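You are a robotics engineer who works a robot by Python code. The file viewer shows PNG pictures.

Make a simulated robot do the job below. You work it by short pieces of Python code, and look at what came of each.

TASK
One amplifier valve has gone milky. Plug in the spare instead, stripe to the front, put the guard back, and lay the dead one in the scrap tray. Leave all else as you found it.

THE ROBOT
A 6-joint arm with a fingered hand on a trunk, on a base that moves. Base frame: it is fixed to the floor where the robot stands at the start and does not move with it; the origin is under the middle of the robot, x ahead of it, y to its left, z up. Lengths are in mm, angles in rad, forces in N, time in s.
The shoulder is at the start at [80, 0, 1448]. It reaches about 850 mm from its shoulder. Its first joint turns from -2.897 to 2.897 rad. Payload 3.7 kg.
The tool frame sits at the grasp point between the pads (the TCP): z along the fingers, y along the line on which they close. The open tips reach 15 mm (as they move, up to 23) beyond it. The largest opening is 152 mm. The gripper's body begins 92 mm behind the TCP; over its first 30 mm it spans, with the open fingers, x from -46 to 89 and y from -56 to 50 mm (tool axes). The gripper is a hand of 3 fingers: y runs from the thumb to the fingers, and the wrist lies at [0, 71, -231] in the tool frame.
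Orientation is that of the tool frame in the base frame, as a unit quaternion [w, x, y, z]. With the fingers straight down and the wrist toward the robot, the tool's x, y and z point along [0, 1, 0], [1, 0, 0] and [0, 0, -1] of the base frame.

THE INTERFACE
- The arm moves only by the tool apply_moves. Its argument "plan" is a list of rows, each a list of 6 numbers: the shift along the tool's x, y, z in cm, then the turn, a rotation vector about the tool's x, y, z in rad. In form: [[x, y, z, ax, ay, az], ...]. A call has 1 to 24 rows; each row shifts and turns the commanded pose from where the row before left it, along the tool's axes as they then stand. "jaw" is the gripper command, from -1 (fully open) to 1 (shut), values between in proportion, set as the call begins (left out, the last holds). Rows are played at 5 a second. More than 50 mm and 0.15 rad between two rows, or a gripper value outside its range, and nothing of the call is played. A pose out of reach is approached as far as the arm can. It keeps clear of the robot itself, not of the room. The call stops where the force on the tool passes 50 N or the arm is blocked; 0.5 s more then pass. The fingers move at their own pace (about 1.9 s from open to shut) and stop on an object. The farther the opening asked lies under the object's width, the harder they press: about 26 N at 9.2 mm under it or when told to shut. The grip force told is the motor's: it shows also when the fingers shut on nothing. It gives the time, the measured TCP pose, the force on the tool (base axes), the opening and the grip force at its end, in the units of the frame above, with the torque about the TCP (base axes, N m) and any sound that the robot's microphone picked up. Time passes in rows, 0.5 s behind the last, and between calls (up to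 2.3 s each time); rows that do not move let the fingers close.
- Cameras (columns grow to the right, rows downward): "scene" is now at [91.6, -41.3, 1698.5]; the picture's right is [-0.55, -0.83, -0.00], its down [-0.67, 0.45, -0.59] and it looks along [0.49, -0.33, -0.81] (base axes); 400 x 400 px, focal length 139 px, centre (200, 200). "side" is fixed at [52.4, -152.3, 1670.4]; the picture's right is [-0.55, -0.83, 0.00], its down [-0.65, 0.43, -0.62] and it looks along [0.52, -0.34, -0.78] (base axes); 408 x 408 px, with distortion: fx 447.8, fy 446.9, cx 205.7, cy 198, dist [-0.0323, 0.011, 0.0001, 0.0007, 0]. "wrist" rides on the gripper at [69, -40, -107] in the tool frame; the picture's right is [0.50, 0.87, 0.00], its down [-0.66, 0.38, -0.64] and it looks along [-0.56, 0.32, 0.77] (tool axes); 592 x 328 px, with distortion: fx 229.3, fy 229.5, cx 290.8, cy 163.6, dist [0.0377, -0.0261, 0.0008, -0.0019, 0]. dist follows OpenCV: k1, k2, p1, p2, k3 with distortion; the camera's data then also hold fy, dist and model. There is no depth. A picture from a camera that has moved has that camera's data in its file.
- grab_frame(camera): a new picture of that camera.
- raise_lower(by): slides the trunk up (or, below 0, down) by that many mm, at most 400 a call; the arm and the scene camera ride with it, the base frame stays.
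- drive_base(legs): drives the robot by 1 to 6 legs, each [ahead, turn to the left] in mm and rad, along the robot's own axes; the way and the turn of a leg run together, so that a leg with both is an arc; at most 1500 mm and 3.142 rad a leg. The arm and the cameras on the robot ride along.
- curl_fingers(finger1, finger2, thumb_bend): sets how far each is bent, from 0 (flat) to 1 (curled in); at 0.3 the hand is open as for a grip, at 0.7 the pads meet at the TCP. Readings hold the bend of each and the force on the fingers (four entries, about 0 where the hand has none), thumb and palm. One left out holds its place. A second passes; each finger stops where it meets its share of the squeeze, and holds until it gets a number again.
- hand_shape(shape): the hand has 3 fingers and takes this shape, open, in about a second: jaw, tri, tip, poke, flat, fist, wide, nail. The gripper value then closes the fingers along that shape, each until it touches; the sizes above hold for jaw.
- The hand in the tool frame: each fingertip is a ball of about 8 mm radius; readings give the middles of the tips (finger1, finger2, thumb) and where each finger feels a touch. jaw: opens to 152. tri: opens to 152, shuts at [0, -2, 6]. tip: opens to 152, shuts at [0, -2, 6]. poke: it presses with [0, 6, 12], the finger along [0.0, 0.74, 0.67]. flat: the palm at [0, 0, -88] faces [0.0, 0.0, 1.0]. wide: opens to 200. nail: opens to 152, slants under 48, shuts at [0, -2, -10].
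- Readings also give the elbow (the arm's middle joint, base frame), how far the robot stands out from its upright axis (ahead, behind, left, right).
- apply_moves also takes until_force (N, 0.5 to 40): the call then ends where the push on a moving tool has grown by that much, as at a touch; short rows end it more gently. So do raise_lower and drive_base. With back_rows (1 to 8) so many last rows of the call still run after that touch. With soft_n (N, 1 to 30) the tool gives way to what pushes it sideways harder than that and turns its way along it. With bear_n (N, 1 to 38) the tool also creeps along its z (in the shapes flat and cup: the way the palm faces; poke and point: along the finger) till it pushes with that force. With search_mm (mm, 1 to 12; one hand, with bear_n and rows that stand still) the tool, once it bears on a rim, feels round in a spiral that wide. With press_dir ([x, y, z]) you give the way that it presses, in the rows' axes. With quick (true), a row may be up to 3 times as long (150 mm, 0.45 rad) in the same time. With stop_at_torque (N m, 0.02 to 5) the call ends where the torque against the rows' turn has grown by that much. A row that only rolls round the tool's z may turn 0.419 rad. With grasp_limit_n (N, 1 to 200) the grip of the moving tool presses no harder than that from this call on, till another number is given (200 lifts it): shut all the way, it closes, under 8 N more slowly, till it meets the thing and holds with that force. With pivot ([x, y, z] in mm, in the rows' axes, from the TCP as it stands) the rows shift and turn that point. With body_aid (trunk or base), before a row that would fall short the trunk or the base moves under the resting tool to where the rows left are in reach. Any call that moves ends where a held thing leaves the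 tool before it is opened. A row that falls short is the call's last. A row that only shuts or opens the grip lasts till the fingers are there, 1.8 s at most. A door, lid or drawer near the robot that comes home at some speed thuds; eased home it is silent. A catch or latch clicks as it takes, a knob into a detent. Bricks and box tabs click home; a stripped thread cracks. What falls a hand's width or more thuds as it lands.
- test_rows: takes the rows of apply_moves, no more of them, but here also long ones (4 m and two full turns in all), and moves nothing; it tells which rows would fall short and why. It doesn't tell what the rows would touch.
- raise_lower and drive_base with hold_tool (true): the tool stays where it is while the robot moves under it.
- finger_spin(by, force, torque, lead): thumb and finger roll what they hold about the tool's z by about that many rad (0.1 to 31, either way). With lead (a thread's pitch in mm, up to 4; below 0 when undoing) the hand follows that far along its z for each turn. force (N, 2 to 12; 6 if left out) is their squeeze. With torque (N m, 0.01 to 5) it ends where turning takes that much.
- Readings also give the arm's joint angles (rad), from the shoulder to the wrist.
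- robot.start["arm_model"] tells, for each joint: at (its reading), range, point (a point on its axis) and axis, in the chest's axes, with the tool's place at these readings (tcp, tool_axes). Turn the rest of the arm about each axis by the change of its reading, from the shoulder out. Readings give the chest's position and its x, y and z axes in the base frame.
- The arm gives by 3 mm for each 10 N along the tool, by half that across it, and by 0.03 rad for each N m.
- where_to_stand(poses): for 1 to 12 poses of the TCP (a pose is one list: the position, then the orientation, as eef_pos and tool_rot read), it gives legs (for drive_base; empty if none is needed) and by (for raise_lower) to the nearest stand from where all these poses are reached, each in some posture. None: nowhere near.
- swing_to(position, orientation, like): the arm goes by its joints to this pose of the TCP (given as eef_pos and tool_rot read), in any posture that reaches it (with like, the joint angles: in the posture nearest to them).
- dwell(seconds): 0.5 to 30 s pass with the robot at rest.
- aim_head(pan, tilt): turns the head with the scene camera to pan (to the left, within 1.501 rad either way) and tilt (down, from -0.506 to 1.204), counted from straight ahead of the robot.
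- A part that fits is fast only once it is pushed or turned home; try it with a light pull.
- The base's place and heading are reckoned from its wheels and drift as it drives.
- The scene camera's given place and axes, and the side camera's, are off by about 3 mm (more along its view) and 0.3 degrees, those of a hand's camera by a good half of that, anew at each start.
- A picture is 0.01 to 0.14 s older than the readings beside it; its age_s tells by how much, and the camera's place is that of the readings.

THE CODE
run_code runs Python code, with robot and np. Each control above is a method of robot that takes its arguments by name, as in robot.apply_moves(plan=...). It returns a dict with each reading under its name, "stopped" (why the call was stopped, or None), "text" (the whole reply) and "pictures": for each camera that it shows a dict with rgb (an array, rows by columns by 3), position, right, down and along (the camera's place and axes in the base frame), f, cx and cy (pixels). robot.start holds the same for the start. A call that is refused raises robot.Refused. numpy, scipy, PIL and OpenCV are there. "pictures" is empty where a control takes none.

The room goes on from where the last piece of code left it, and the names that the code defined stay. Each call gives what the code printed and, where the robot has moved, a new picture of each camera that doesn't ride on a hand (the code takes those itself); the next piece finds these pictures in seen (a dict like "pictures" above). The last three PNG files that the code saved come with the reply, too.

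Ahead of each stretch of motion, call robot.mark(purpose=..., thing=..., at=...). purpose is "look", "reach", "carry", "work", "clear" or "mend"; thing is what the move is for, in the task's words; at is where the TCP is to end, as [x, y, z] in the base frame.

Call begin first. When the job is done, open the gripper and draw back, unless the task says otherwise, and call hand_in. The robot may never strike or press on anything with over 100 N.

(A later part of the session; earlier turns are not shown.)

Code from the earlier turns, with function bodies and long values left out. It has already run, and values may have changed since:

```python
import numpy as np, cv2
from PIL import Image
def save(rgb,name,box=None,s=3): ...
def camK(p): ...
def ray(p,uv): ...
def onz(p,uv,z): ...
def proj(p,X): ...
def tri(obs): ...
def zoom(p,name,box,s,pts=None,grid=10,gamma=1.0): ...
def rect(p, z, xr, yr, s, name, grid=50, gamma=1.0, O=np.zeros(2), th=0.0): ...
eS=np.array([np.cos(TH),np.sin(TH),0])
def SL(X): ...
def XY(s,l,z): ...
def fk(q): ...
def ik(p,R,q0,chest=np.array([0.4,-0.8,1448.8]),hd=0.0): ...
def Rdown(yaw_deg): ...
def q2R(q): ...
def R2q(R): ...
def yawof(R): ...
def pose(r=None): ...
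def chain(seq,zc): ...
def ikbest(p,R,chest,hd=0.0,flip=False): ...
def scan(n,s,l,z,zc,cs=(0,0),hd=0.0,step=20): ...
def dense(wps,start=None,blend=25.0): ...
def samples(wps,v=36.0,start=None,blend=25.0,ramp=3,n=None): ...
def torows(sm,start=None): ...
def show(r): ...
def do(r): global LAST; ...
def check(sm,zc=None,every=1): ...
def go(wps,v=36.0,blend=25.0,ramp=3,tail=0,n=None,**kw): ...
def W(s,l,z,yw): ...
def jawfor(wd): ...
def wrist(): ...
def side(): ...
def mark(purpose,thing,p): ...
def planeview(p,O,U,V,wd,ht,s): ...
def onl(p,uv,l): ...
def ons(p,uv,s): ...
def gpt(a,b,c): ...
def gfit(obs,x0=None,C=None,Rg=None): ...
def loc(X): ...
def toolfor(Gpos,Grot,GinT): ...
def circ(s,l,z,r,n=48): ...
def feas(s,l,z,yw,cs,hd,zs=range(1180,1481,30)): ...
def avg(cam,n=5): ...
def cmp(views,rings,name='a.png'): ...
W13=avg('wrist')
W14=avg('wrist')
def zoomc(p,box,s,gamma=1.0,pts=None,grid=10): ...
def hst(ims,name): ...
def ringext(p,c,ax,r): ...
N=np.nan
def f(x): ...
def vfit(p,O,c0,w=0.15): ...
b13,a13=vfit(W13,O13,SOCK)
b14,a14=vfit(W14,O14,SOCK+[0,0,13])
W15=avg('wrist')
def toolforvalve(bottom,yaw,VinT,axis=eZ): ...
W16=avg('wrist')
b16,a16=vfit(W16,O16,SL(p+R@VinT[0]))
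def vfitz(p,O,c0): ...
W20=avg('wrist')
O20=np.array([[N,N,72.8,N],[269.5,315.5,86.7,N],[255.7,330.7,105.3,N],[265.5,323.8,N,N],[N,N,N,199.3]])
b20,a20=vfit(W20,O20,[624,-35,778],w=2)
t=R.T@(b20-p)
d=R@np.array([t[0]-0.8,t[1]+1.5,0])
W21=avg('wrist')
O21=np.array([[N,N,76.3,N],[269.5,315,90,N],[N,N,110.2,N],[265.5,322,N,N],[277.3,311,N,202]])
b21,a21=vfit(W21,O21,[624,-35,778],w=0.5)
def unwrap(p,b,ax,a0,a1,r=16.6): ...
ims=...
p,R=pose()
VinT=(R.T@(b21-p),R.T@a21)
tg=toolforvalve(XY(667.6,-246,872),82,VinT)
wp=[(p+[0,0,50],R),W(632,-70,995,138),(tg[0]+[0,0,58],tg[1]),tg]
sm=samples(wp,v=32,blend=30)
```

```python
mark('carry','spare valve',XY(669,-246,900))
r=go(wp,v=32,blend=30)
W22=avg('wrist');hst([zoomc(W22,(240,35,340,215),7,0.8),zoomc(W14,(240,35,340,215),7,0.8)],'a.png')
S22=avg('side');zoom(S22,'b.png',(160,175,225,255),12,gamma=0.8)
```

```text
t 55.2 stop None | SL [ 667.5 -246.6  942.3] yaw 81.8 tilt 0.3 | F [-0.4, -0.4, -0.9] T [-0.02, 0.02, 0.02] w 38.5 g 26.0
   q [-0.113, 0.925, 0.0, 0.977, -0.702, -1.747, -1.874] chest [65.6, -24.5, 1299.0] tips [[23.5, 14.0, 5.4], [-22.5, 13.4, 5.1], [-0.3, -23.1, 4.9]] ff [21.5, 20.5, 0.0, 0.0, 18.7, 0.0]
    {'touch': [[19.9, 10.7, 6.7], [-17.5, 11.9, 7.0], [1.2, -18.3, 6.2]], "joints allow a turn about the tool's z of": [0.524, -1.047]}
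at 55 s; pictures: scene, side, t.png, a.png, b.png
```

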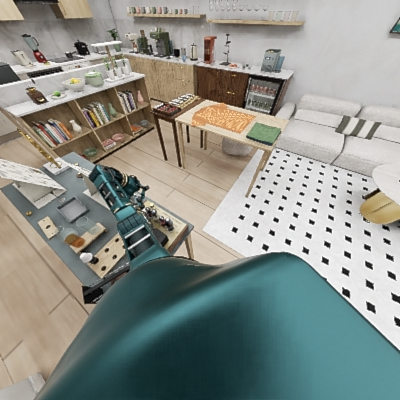

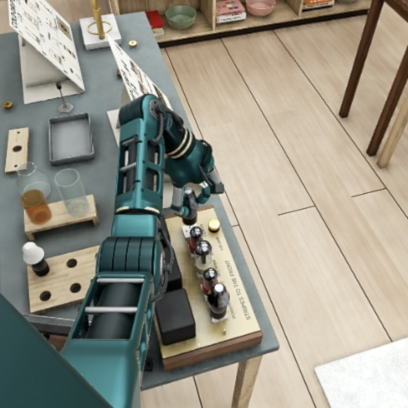

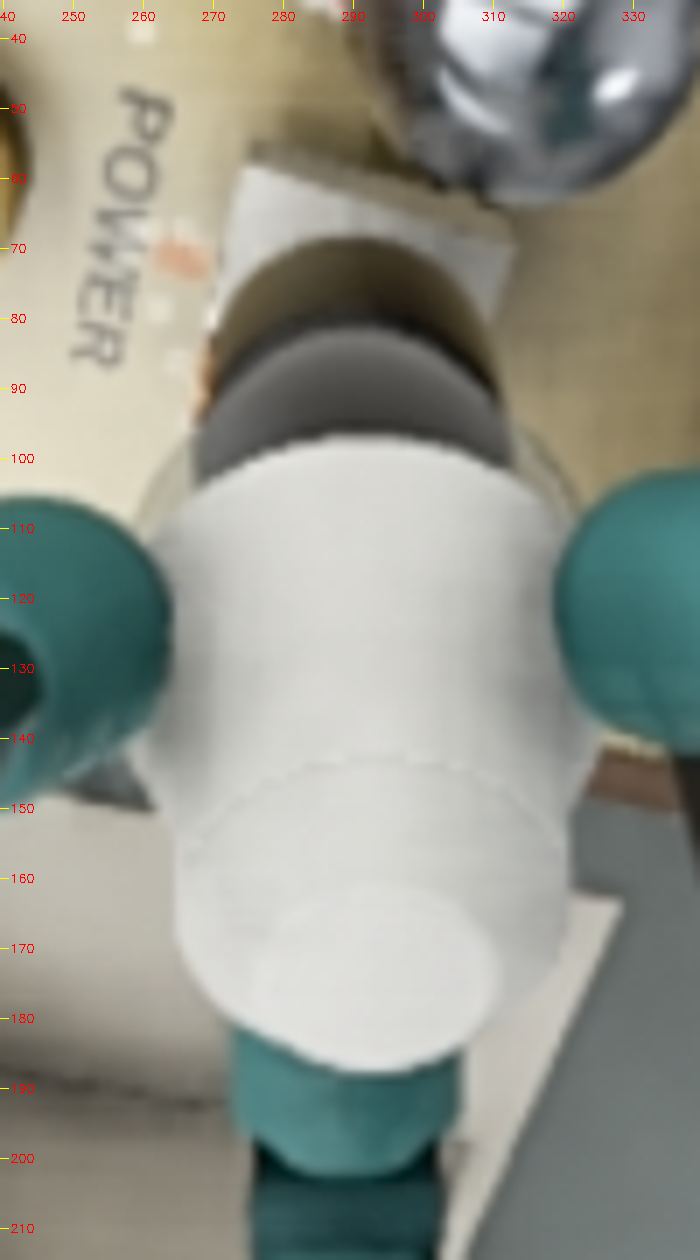

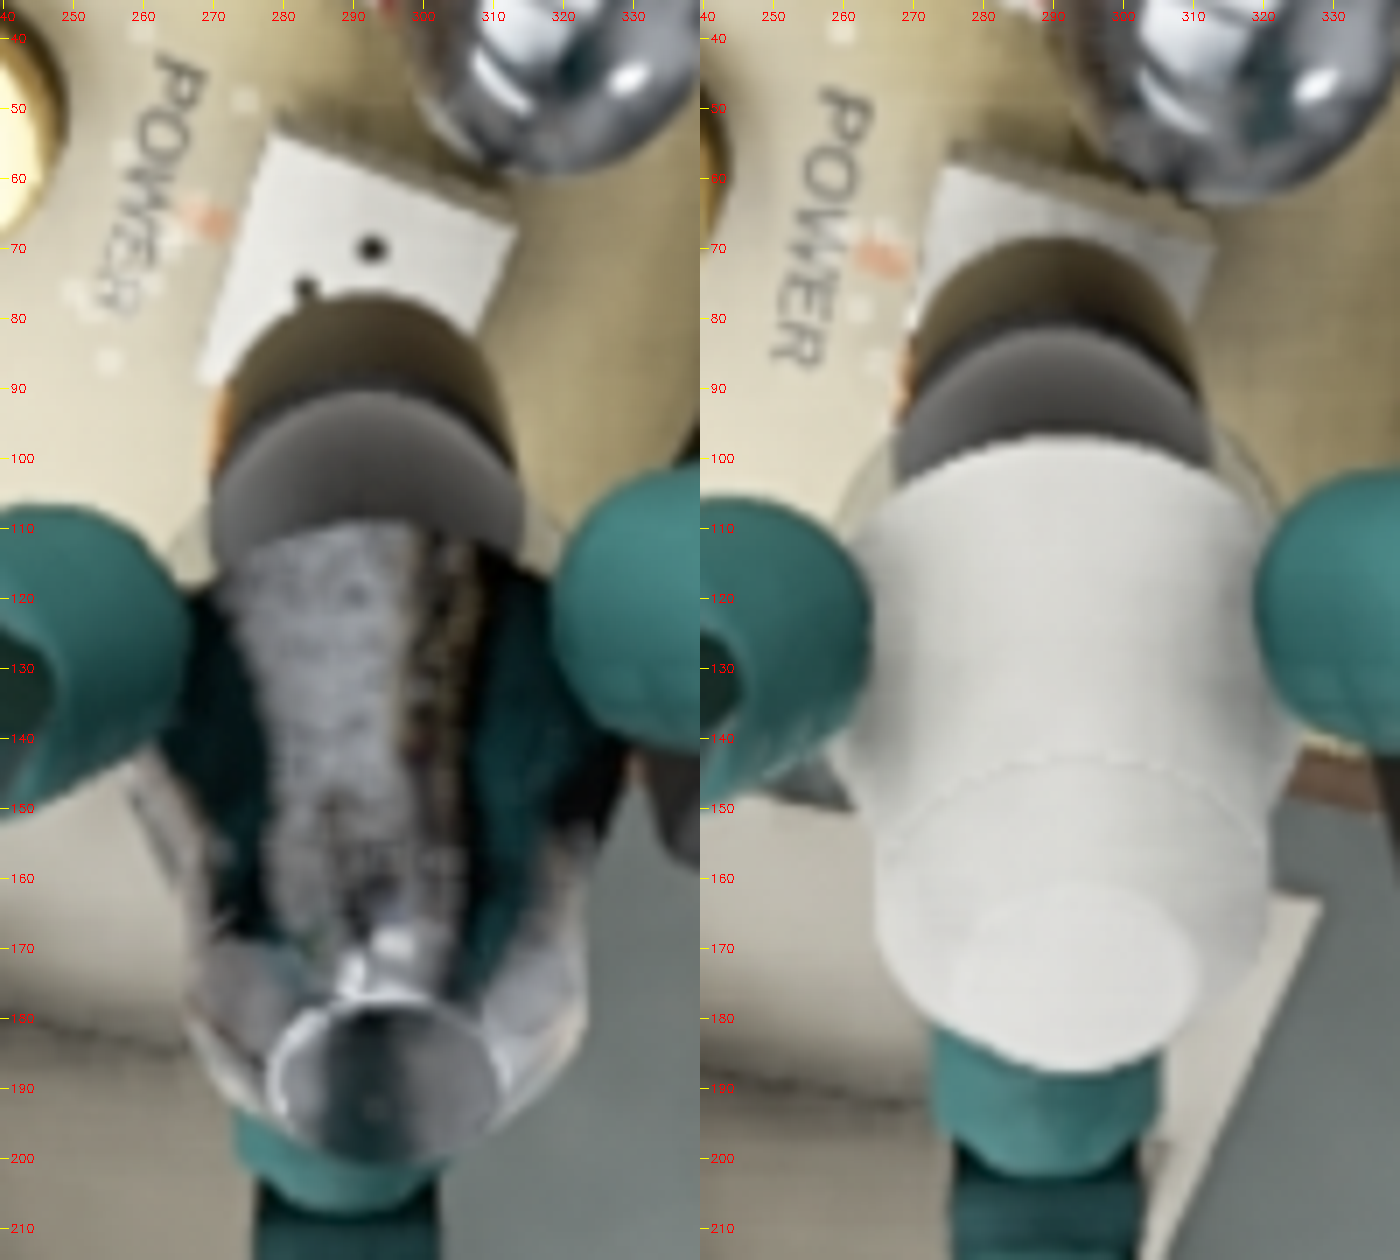

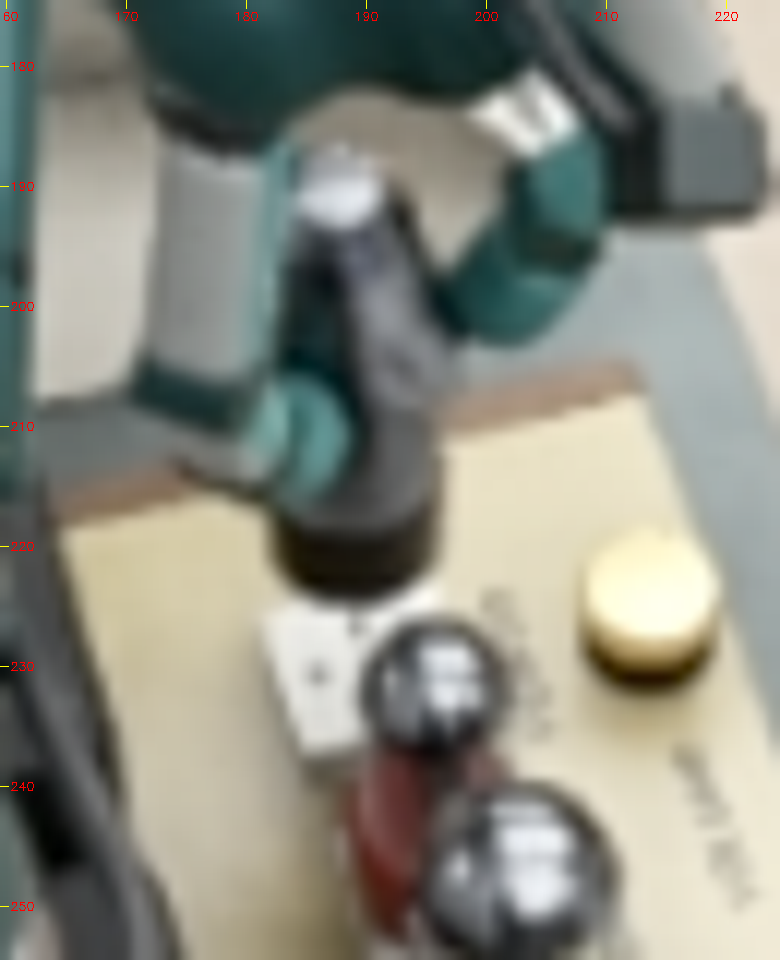

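```python
O22=np.array([[N,N,76,N],[269.5,314.7,90,N],[N,N,108.7,N],[265.5,323.3,N,N],[277.5,312,N,201]])
p,R=pose()
b22,a22=vfit(W22,O22,SL(p+R@VinT[0]),w=0.5)
for z in (826,829,832):
    c=[SL(onz(W22,uv,z)) for uv in [(278.3,53),(313.5,67),(267.7,89),(292.7,70),(283.2,75.7)]]
    print(z,'W22 centre',((c[1]+c[2])/2).round(1),'sides',np.linalg.norm(c[0]-c[1]).round(1),np.linalg.norm(c[0]-c[2]).round(1),'holes',c[3].round(1),c[4].round(1),'corner',c[0].round(1),c[1].round(1))
    c=[SL(onz(W15,uv,z)) for uv in [(272.4,32),(303.6,42.4),(265.6,64.5),(285.8,46.4),(278.1,52.4)]]
    print(z,'W15 centre',((c[1]+c[2])/2).round(1),'sides',np.linalg.norm(c[0]-c[1]).round(1),np.linalg.norm(c[0]-c[2]).round(1),'holes',c[3].round(1),c[4].round(1))
    c=[SL(onz(W13,uv,z)) for uv in [(271.5,71),(316.5,85)]]
    print(z,'W13 corners',c[0].round(1),c[1].round(1),np.linalg.norm(c[0]-c[1]).round(1),'valve',SL(b13).round(1))
    c=[SL(onz(W14,uv,z)) for uv in [(274.5,58.3),(313.2,69.7)]]
    print(z,'W14 corners',c[0].round(1),c[1].round(1),np.linalg.norm(c[0]-c[1]).round(1),'valve',SL(b14).round(1))
```

```text
bottom [ 667.9 -246.   871.8] lean s,l deg [-1.2  0.1] res [-0.2 -0.4  0.5  0.2 -0.2  0.5 -0.6 -0.1  0.1  0.1 -0.6  0. ]
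826 W22 centre [ 670.5 -246.5  826. ] sides 34.7 35.2 holes [ 662.3 -247.   826. ] [ 670.6 -253.4  826. ] corner [ 653.4 -264.6  826. ] [ 652.5 -229.9  826. ]
826 W15 centre [ 668.7 -247.2  826. ] sides 34.9 34.2 holes [ 660.9 -247.5  826. ] [ 669.3 -253.9  826. ]
826 W13 corners [ 653.1 -263.3  826. ] [ 652.6 -228.2  826. ] 35.1 valve [ 667.3 -245.6  830.3]
826 W14 corners [ 654.2 -263.8  826. ] [ 652.8 -229.1  826. ] 34.7 valve [ 666.2 -246.4  850.6]
829 W22 centre [ 669.5 -246.9  829. ] sides 34.3 34.8 holes [ 661.3 -247.4  829. ] [ 669.6 -253.7  829. ] corner [ 652.6 -264.8  829. ] [ 651.7 -230.5  829. ]
829 W15 centre [ 667.9 -247.3  829. ] sides 34.5 33.9 holes [ 660.2 -247.7  829. ] [ 668.6 -254.   829. ]
829 W13 corners [ 652.1 -263.4  829. ] [ 651.6 -228.9  829. ] 34.5 valve [ 667.3 -245.6  830.3]
829 W14 corners [ 653.4 -263.8  829. ] [ 652.  -229.7  829. ] 34.2 valve [ 666.2 -246.4  850.6]
832 W22 centre [ 668.5 -247.3  832. ] sides 33.8 34.3 holes [ 660.4 -247.8  832. ] [ 668.5 -254.1  832. ] corner [ 651.8 -264.9  832. ] [ 650.9 -231.1  832. ]
832 W15 centre [ 667.1 -247.5  832. ] sides 34.2 33.5 holes [ 659.5 -247.9  832. ] [ 667.8 -254.1  832. ]
832 W13 corners [ 651.1 -263.5  832. ] [ 650.6 -229.6  832. ] 33.9 valve [ 667.3 -245.6  830.3]
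832 W14 corners [ 652.5 -263.9  832. ] [ 651.1 -230.3  832. ] 33.7 valve [ 666.2 -246.4  850.6]
at 55 s; pictures: none, as the robot has not moved
```

```python
p,R=pose();d=XY(-0.3,-0.7,0)
mark('carry','spare valve',p+d-[0,0,30])
sm=[(p+d-[0,0,z],R) for z in [4,9,14,18,21,23.5,26,28,30,32,34,36,38,40]]
r=do(robot.apply_moves(plan=torows(sm),until_force=4))
W23=avg('wrist');hst([zoomc(W23,(240,35,340,215),7,0.8),zoomc(W13,(240,35,340,215),7,0.8)],'a.png')
S23=avg('side');zoom(S23,'b.png',(160,175,225,255),12,gamma=0.8)
```

```text
t 58.3 stop stopped in row 13: the force on the tool changed by as much as was asked; the commanded pose now lies on the row's line, as far along as the tool got | SL [ 668.9 -248.1  909. ] yaw 81.8 tilt 0.3 | F [0.6, 0.0, -1.3] T [0.0, 0.04, 0.03] w 38.5 g 25.8
   q [-0.112, 0.908, 0.0, 0.888, -0.693, -1.663, -1.808] chest [65.6, -24.4, 1299.0] tips [[23.5, 14.0, 5.4], [-22.5, 13.4, 5.1], [-0.3, -23.1, 4.9]] ff [23.0, 20.3, 0.1, 0.1, 18.6, 0.0]
    {'touch': [[20.1, 10.8, 7.0], [-18.0, 11.6, 6.5], [1.1, -19.5, 7.4]], "joints allow a turn about the tool's z of": [0.349, -1.047], 'stopped in row 13': "the force on the tool changed by as much as was asked; the commanded pose now lies on the row's line, as far along as the tool got"}
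at 58 s; pictures: scene, side, t.png, a.png, b.png
```

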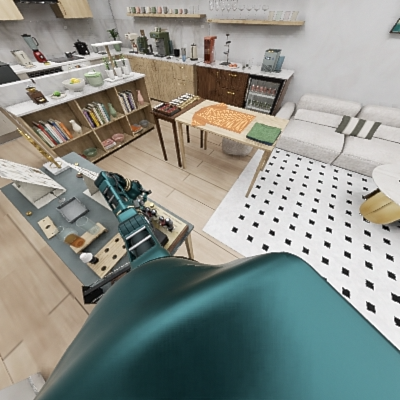

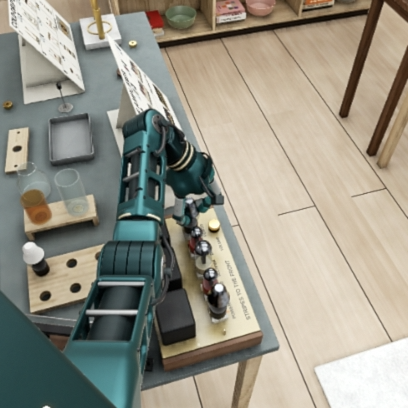

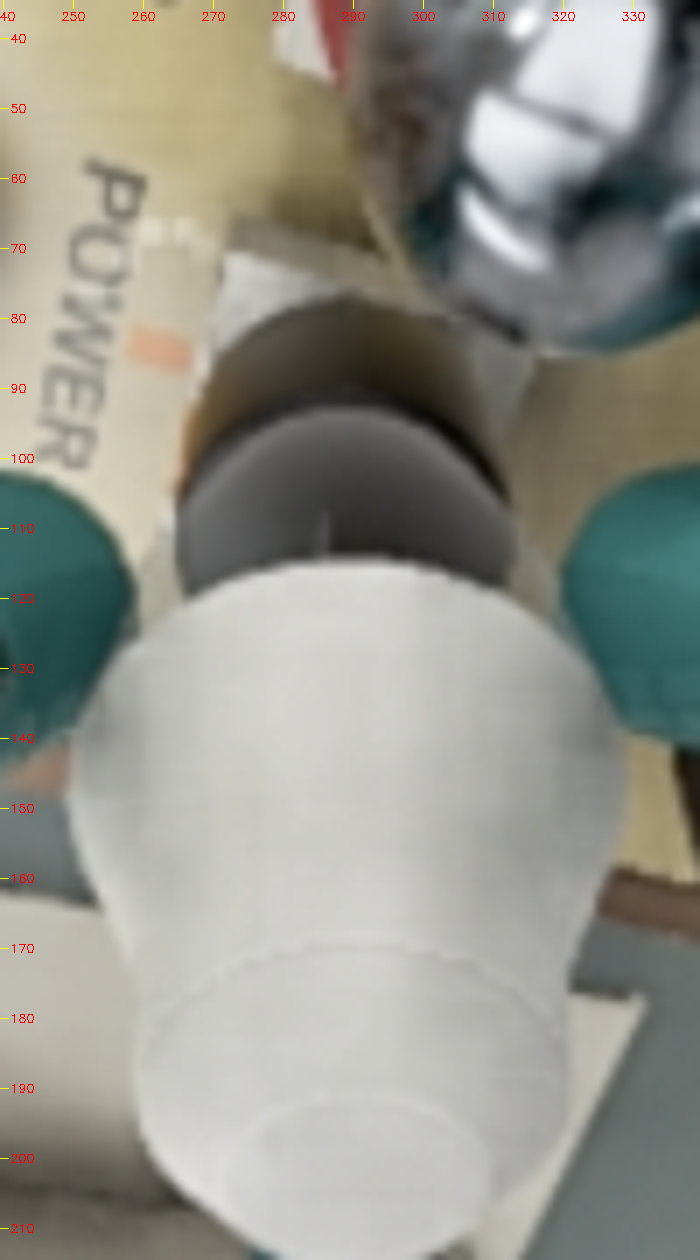

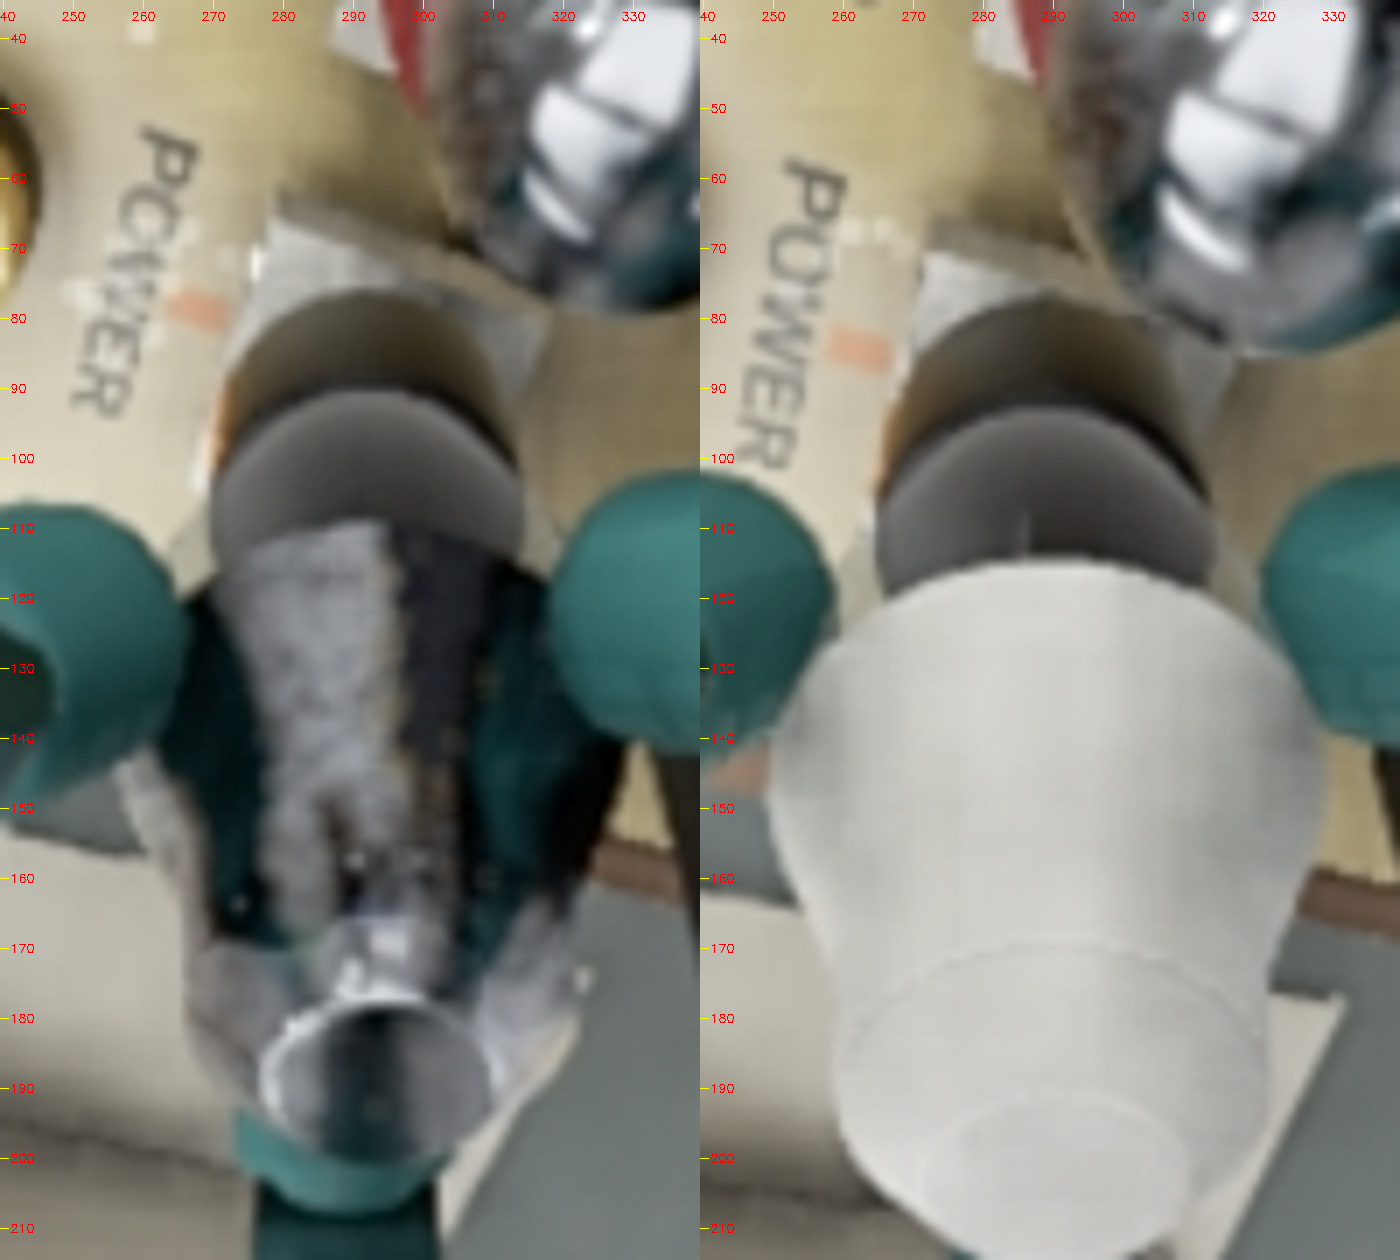

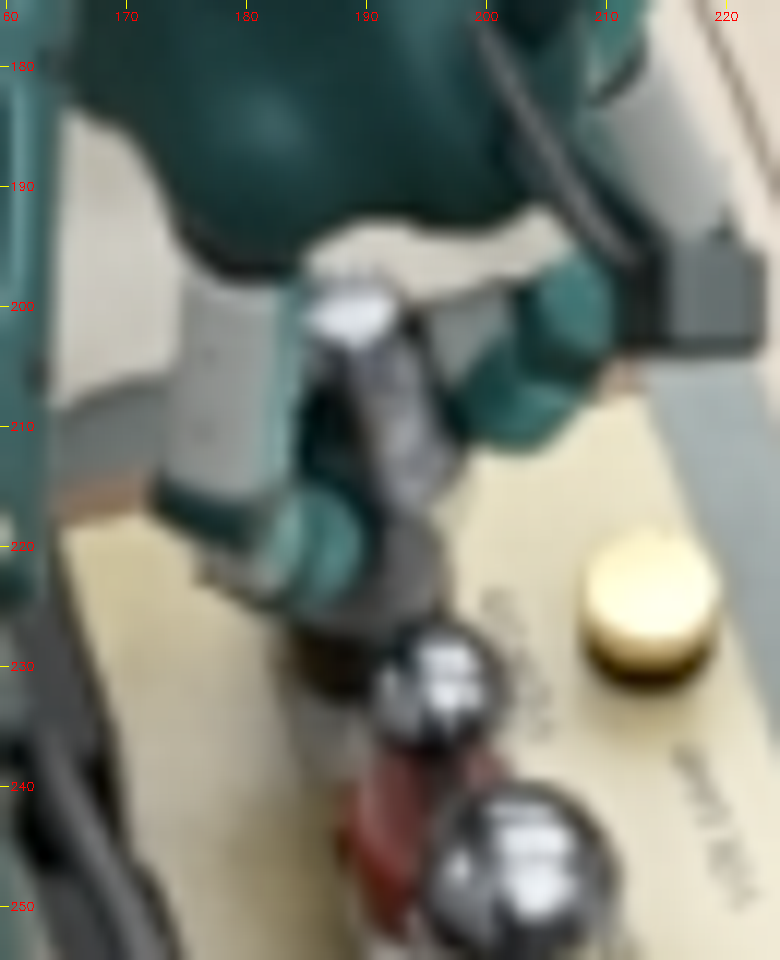

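```python
O23=np.array([[N,N,75.7,N],[269.5,314.5,90,N],[N,N,108.7,N],[265.5,322.5,N,N],[276.5,311,N,201]])
p,R=pose()
b23,a23=vfit(W23,O23,SL(p+R@VinT[0]),w=0.5)
c=[SL(onz(W23,uv,831)) for uv in [(278.2,66),(318,80.5)]];print(c,(c[0]+c[1])/2+[17.1,0.3,0])
```

```text
bottom [ 668.2 -246.4  838. ] lean s,l deg [-0.8 -0.1] res [-0.1 -0.4  0.6  0.1  0.   0.  -0.6  0.2  0.3 -0.  -0.4 -0. ]
[array([ 652.408, -263.959,  831.   ]), array([ 650.976, -230.356,  831.   ])] [ 668.792 -246.858  831.   ]
at 58 s; pictures: none, as the robot has not moved
```

```python
p,R=pose()
mark('work','spare valve',p-[0,0,8])
sm=[(p-[0,0,z],R) for z in np.arange(1.25,18,1.25)]
r=do(robot.apply_moves(plan=torows(sm),until_force=25))
W24=avg('wrist');hst([zoomc(W24,(240,35,340,215),7,0.8),zoomc(W13,(240,35,340,215),7,0.8)],'a.png')
```

```text
t 61.6 stop None | SL [ 669.8 -247.1  901.6] yaw 81.8 tilt 0.3 | F [-0.8, -0.1, 12.2] T [0.07, 0.04, 0.02] w 38.7 g 25.9
   q [-0.112, 0.915, 0.0, 0.836, -0.689, -1.628, -1.78] chest [63.5, -22.4, 1298.4] tips [[23.5, 14.0, 5.4], [-22.5, 13.4, 5.1], [-0.3, -24.0, 5.3]] ff [26.5, 22.0, 0.0, 0.1, 21.9, 0.1]
    {'touch': [[19.1, 11.3, 7.6], [-18.5, 12.3, 6.8], [1.0, -19.0, 6.1]], "joints allow a turn about the tool's z of": [0.349, -1.047], 'heard': 'snap'}
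at 62 s; pictures: scene, side, t.png, a.png
```

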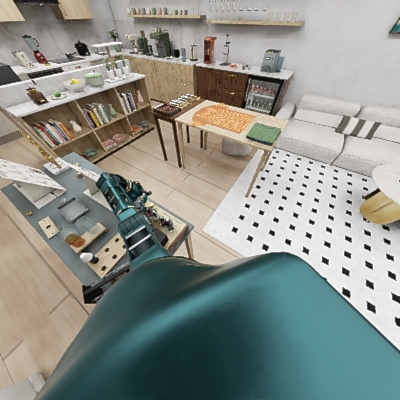

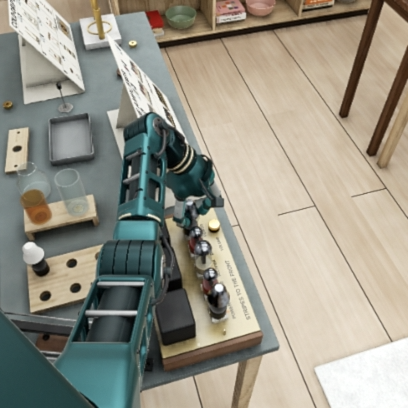

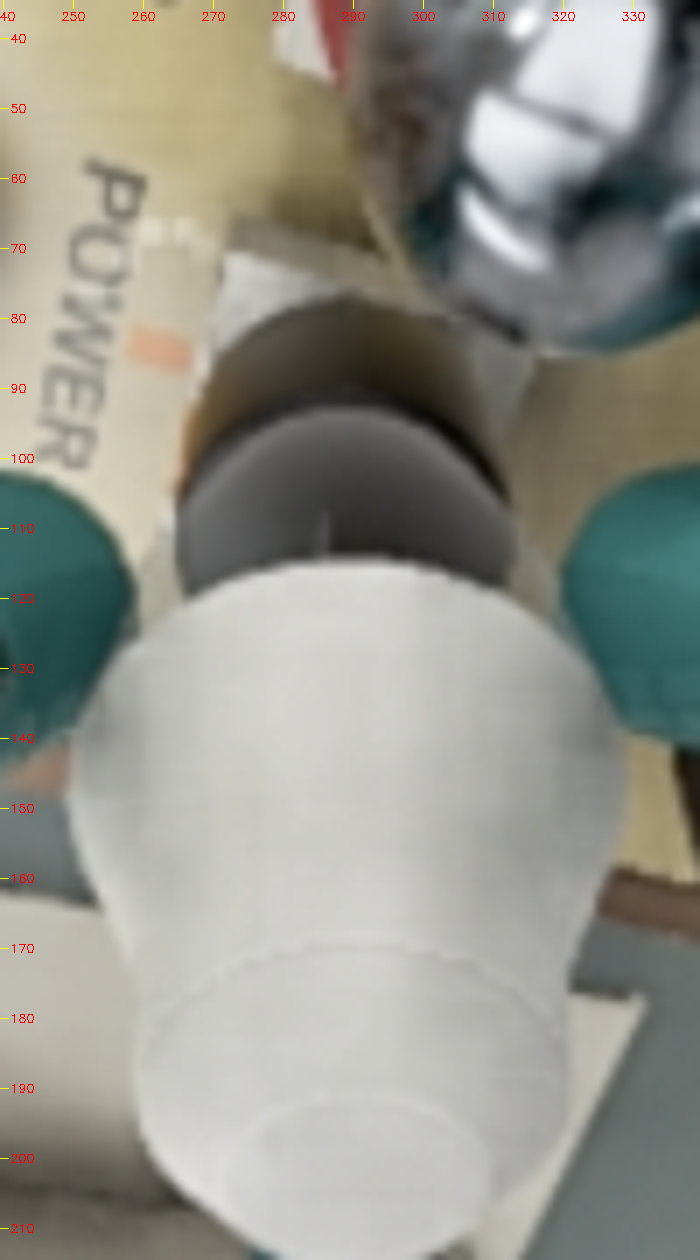

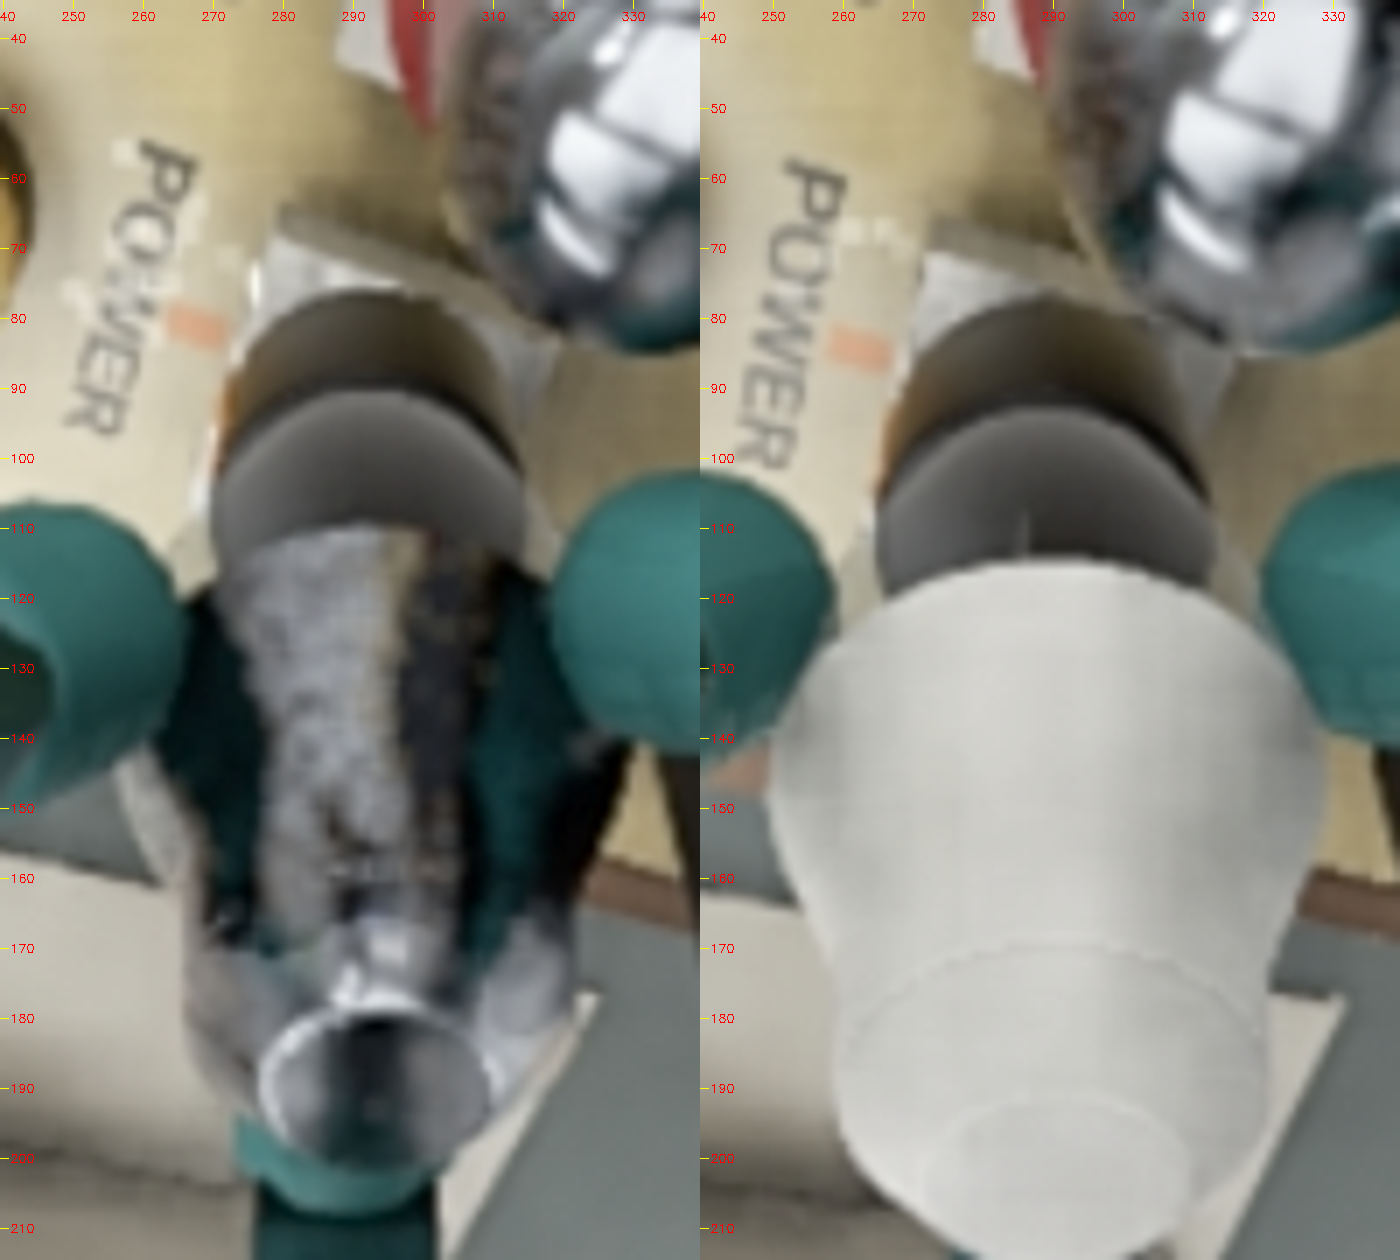

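```python
O24=np.array([[N,N,75.7,N],[269.5,314.7,90,N],[N,N,109.3,N],[265.5,322,N,N],[276.3,310.5,N,202]])
p,R=pose()
b24,a24=vfit(W24,O24,SL(p+R@VinT[0]),w=0.5)
mark('clear','spare valve',p+[0,0,175])
r=do(robot.apply_moves(plan=torows([(p+[0,0,4],R),(p+[0,0,8],R)])+[[0.]*6]*2,jaw=jawfor(62)))
W25=avg('wrist');zoom(W25,'a.png',(0,0,592,328),2.6,grid=20,gamma=0.8)
```

```text
bottom [ 667.4 -247.7  829.6] lean s,l deg [-0.4 -0. ] res [-0.2 -0.4  0.5  0.3  0.1 -0.2 -0.4  0.1  0.4 -0.2 -0.2 -0. ]
t 62.9 stop None | SL [ 668.6 -246.1  902.4] yaw 81.9 tilt 0.6 | F [-0.7, -0.2, 0.2] T [0.01, -0.04, 0.01] w 62.3 g 0.1
   q [-0.112, 0.911, 0.0, 0.85, -0.686, -1.641, -1.789] chest [66.1, -23.8, 1298.4] tips [[33.2, 19.7, 6.2], [-33.6, 19.9, 6.9], [0.4, -40.2, 6.6]] ff [0.0, 0.0, 0.0, 0.1, 0.0, 0.0]
    {'mean force': [0.18, -0.12, 0.39], "joints allow a turn about the tool's z of": [0.349, -1.047]}
at 63 s; pictures: scene, side, a.png
```

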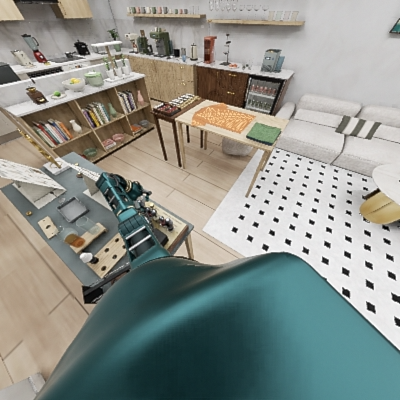

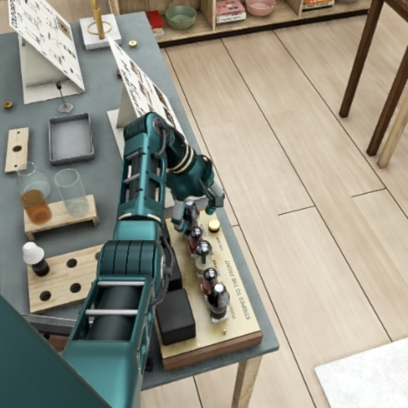

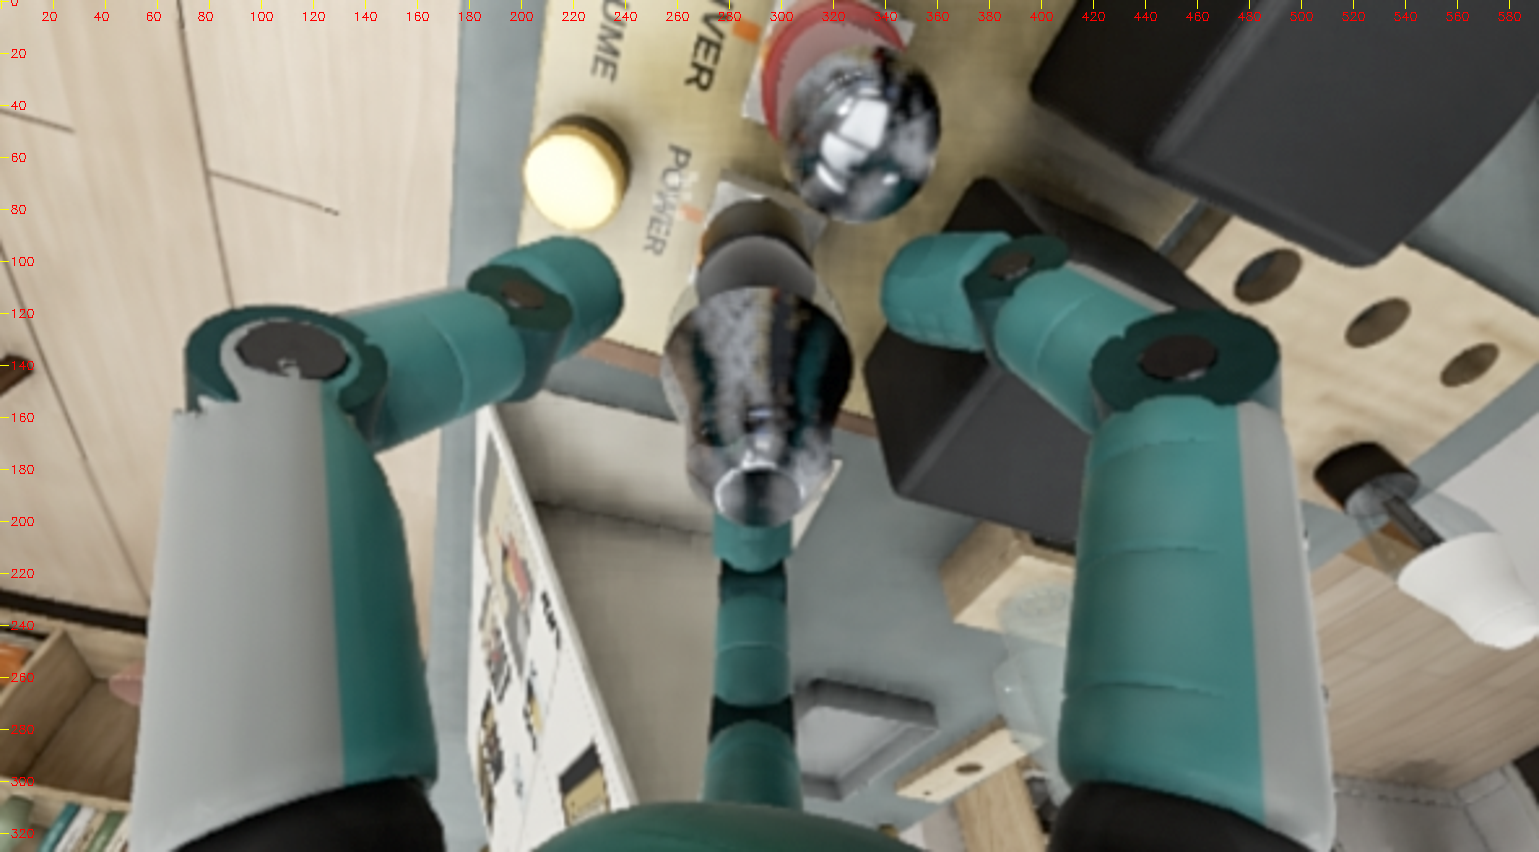

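```python
r=do(robot.raise_lower(by=176))
W26=avg('wrist')
Rn=Rdown(157.5);tgp=XY(469.5,42.5,935)+Rn@np.array([-2,9.5,0])
wp=[W(560,-90,1060,122),(tgp+[0,0,50],Rn),(tgp,Rn)]
sm=samples(wp,v=38,blend=60);check(sm,every=2)
zoom(W26,'a.png',(0,0,592,328),2.6,grid=20,gamma=0.8)
```

```text
t 65.8 stop None | SL [ 668.7 -247.3 1076.3] yaw 81.9 tilt 0.6 | F [0.8, 0.4, 0.2] T [0.0, -0.01, -0.02] w 61.3 g 0.0
   q [-0.112, 0.909, 0.0, 0.853, -0.686, -1.642, -1.791] chest [64.7, -24.2, 1473.2] tips [[33.2, 19.7, 6.2], [-33.6, 19.9, 6.9], [0.7, -39.1, 6.3]] ff [0.0, 0.0, 0.0, 0.0, 0.0, 0.0]
0 [ 662. -238. 1075.] 84 [-0.12  0.86  0.    0.95 -0.68 -1.66 -1.85] 0.0 elb [ 416. -104. 1277.]
2 [ 630. -192. 1071.] 96 [-0.19  0.66  0.    1.35 -0.67 -1.73 -2.07] 0.0 elb [ 375.  -76. 1224.]
4 [ 592. -136. 1065.] 110 [-0.29  0.47  0.    1.67 -0.63 -1.75 -2.25] 0.0 elb [ 329.  -49. 1185.]
6 [ 553.  -80. 1053.] 124 [-0.4   0.31  0.    1.89 -0.58 -1.74 -2.38] 0.0 elb [ 281.  -29. 1159.]
8 [ 514.  -25. 1025.] 139 [-0.55  0.14  0.    2.01 -0.53 -1.65 -2.43] 0.0 elb [ 226.  -19. 1141.]
10 [475.  29. 994.] 153 [-0.71  0.01  0.    2.05 -0.49 -1.54 -2.44] 0.0 elb [ 179.  -20. 1132.]
12 [462.  48. 947.] 157 [-0.78 -0.06  0.    1.94 -0.49 -1.38 -2.38] 0.0 elb [ 157.  -27. 1131.]
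13 [461.  48. 935.] 158 [-0.78 -0.06  0.    1.9  -0.49 -1.34 -2.35] 0.0 elb [ 155.  -28. 1130.]
at 66 s; pictures: scene, side, a.png
```

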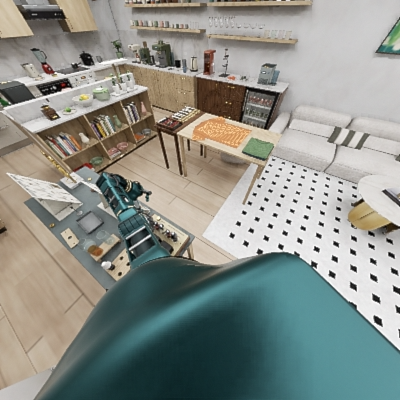

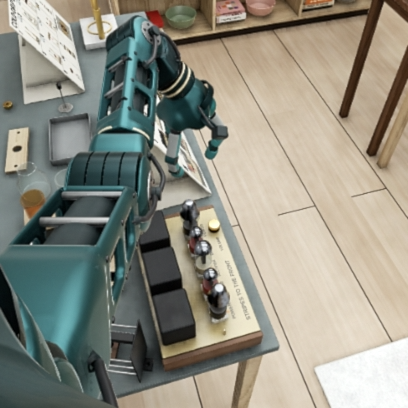

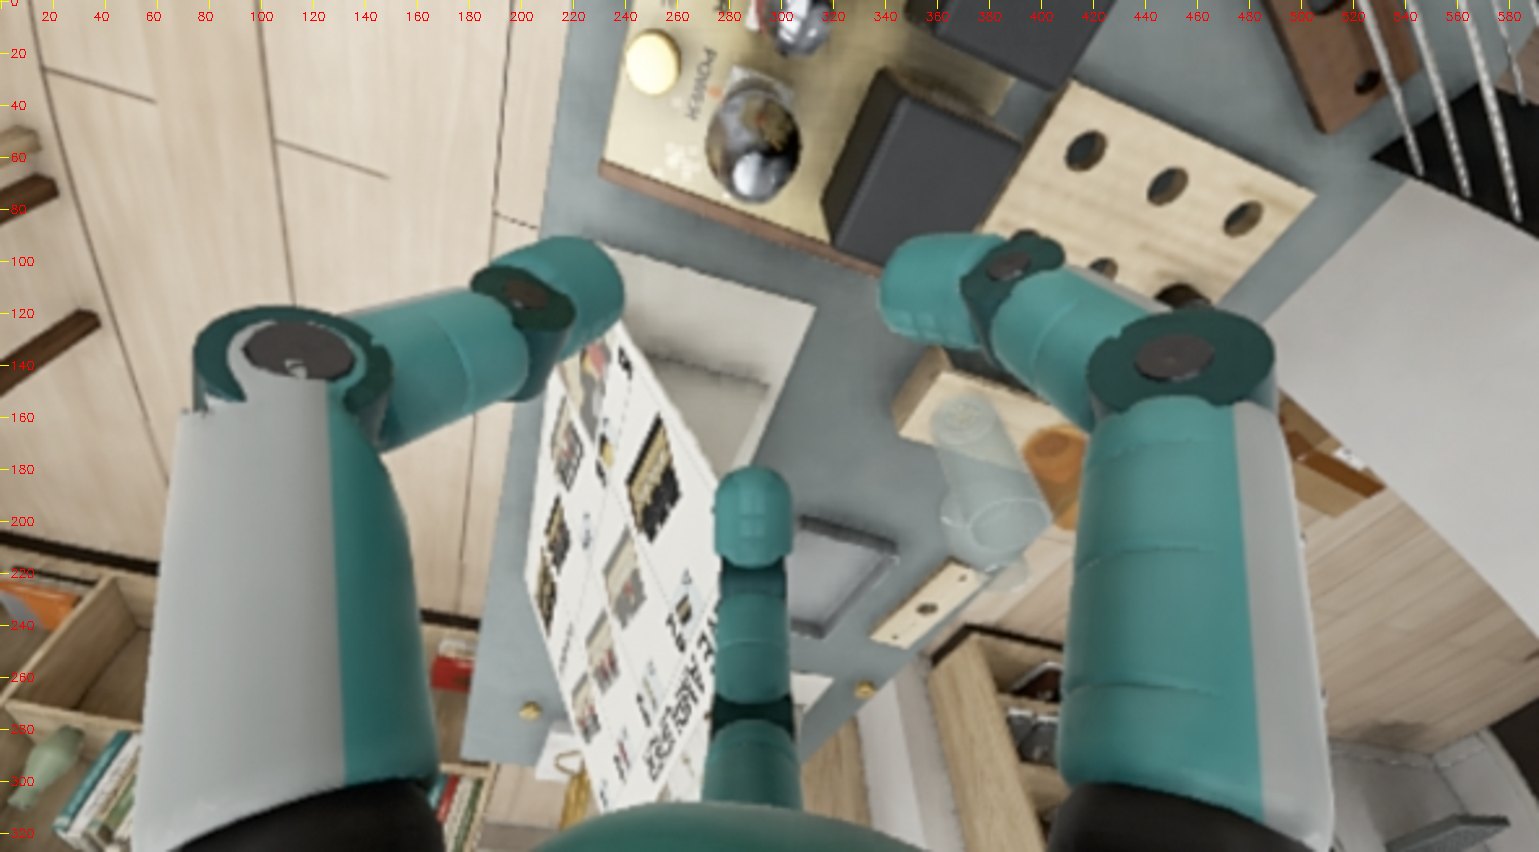

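```python
mark('reach','guard',tgp-[0,0,34])
r=go(wp,v=38,blend=60,jaw=jawfor(56))
W27=avg('wrist');zoom(W27,'a.png',(0,0,592,328),2.6,grid=20,gamma=0.8)
zoom(W27,'b.png',(170,120,290,250),8,gamma=0.6)
S27=avg('side')
```

```text
t 69.0 stop None | SL [460.8  48.7 933. ] yaw 157.4 tilt 0.3 | F [0.0, -0.3, 0.1] T [0.04, -0.01, -0.01] w 57.3 g 0.1
   q [-0.787, -0.068, 0.0, 1.895, -0.503, -1.33, -2.342] chest [64.5, -23.9, 1473.2] tips [[31.0, 18.4, 5.8], [-31.0, 17.8, 6.1], [-0.3, -37.0, 5.7]] ff [0.1, 0.1, 0.0, 0.0, 0.1, 0.0]
    {"joints allow a turn about the tool's z of": [1.047, -0.524]}
at 69 s; pictures: scene, side, a.png, b.png
```

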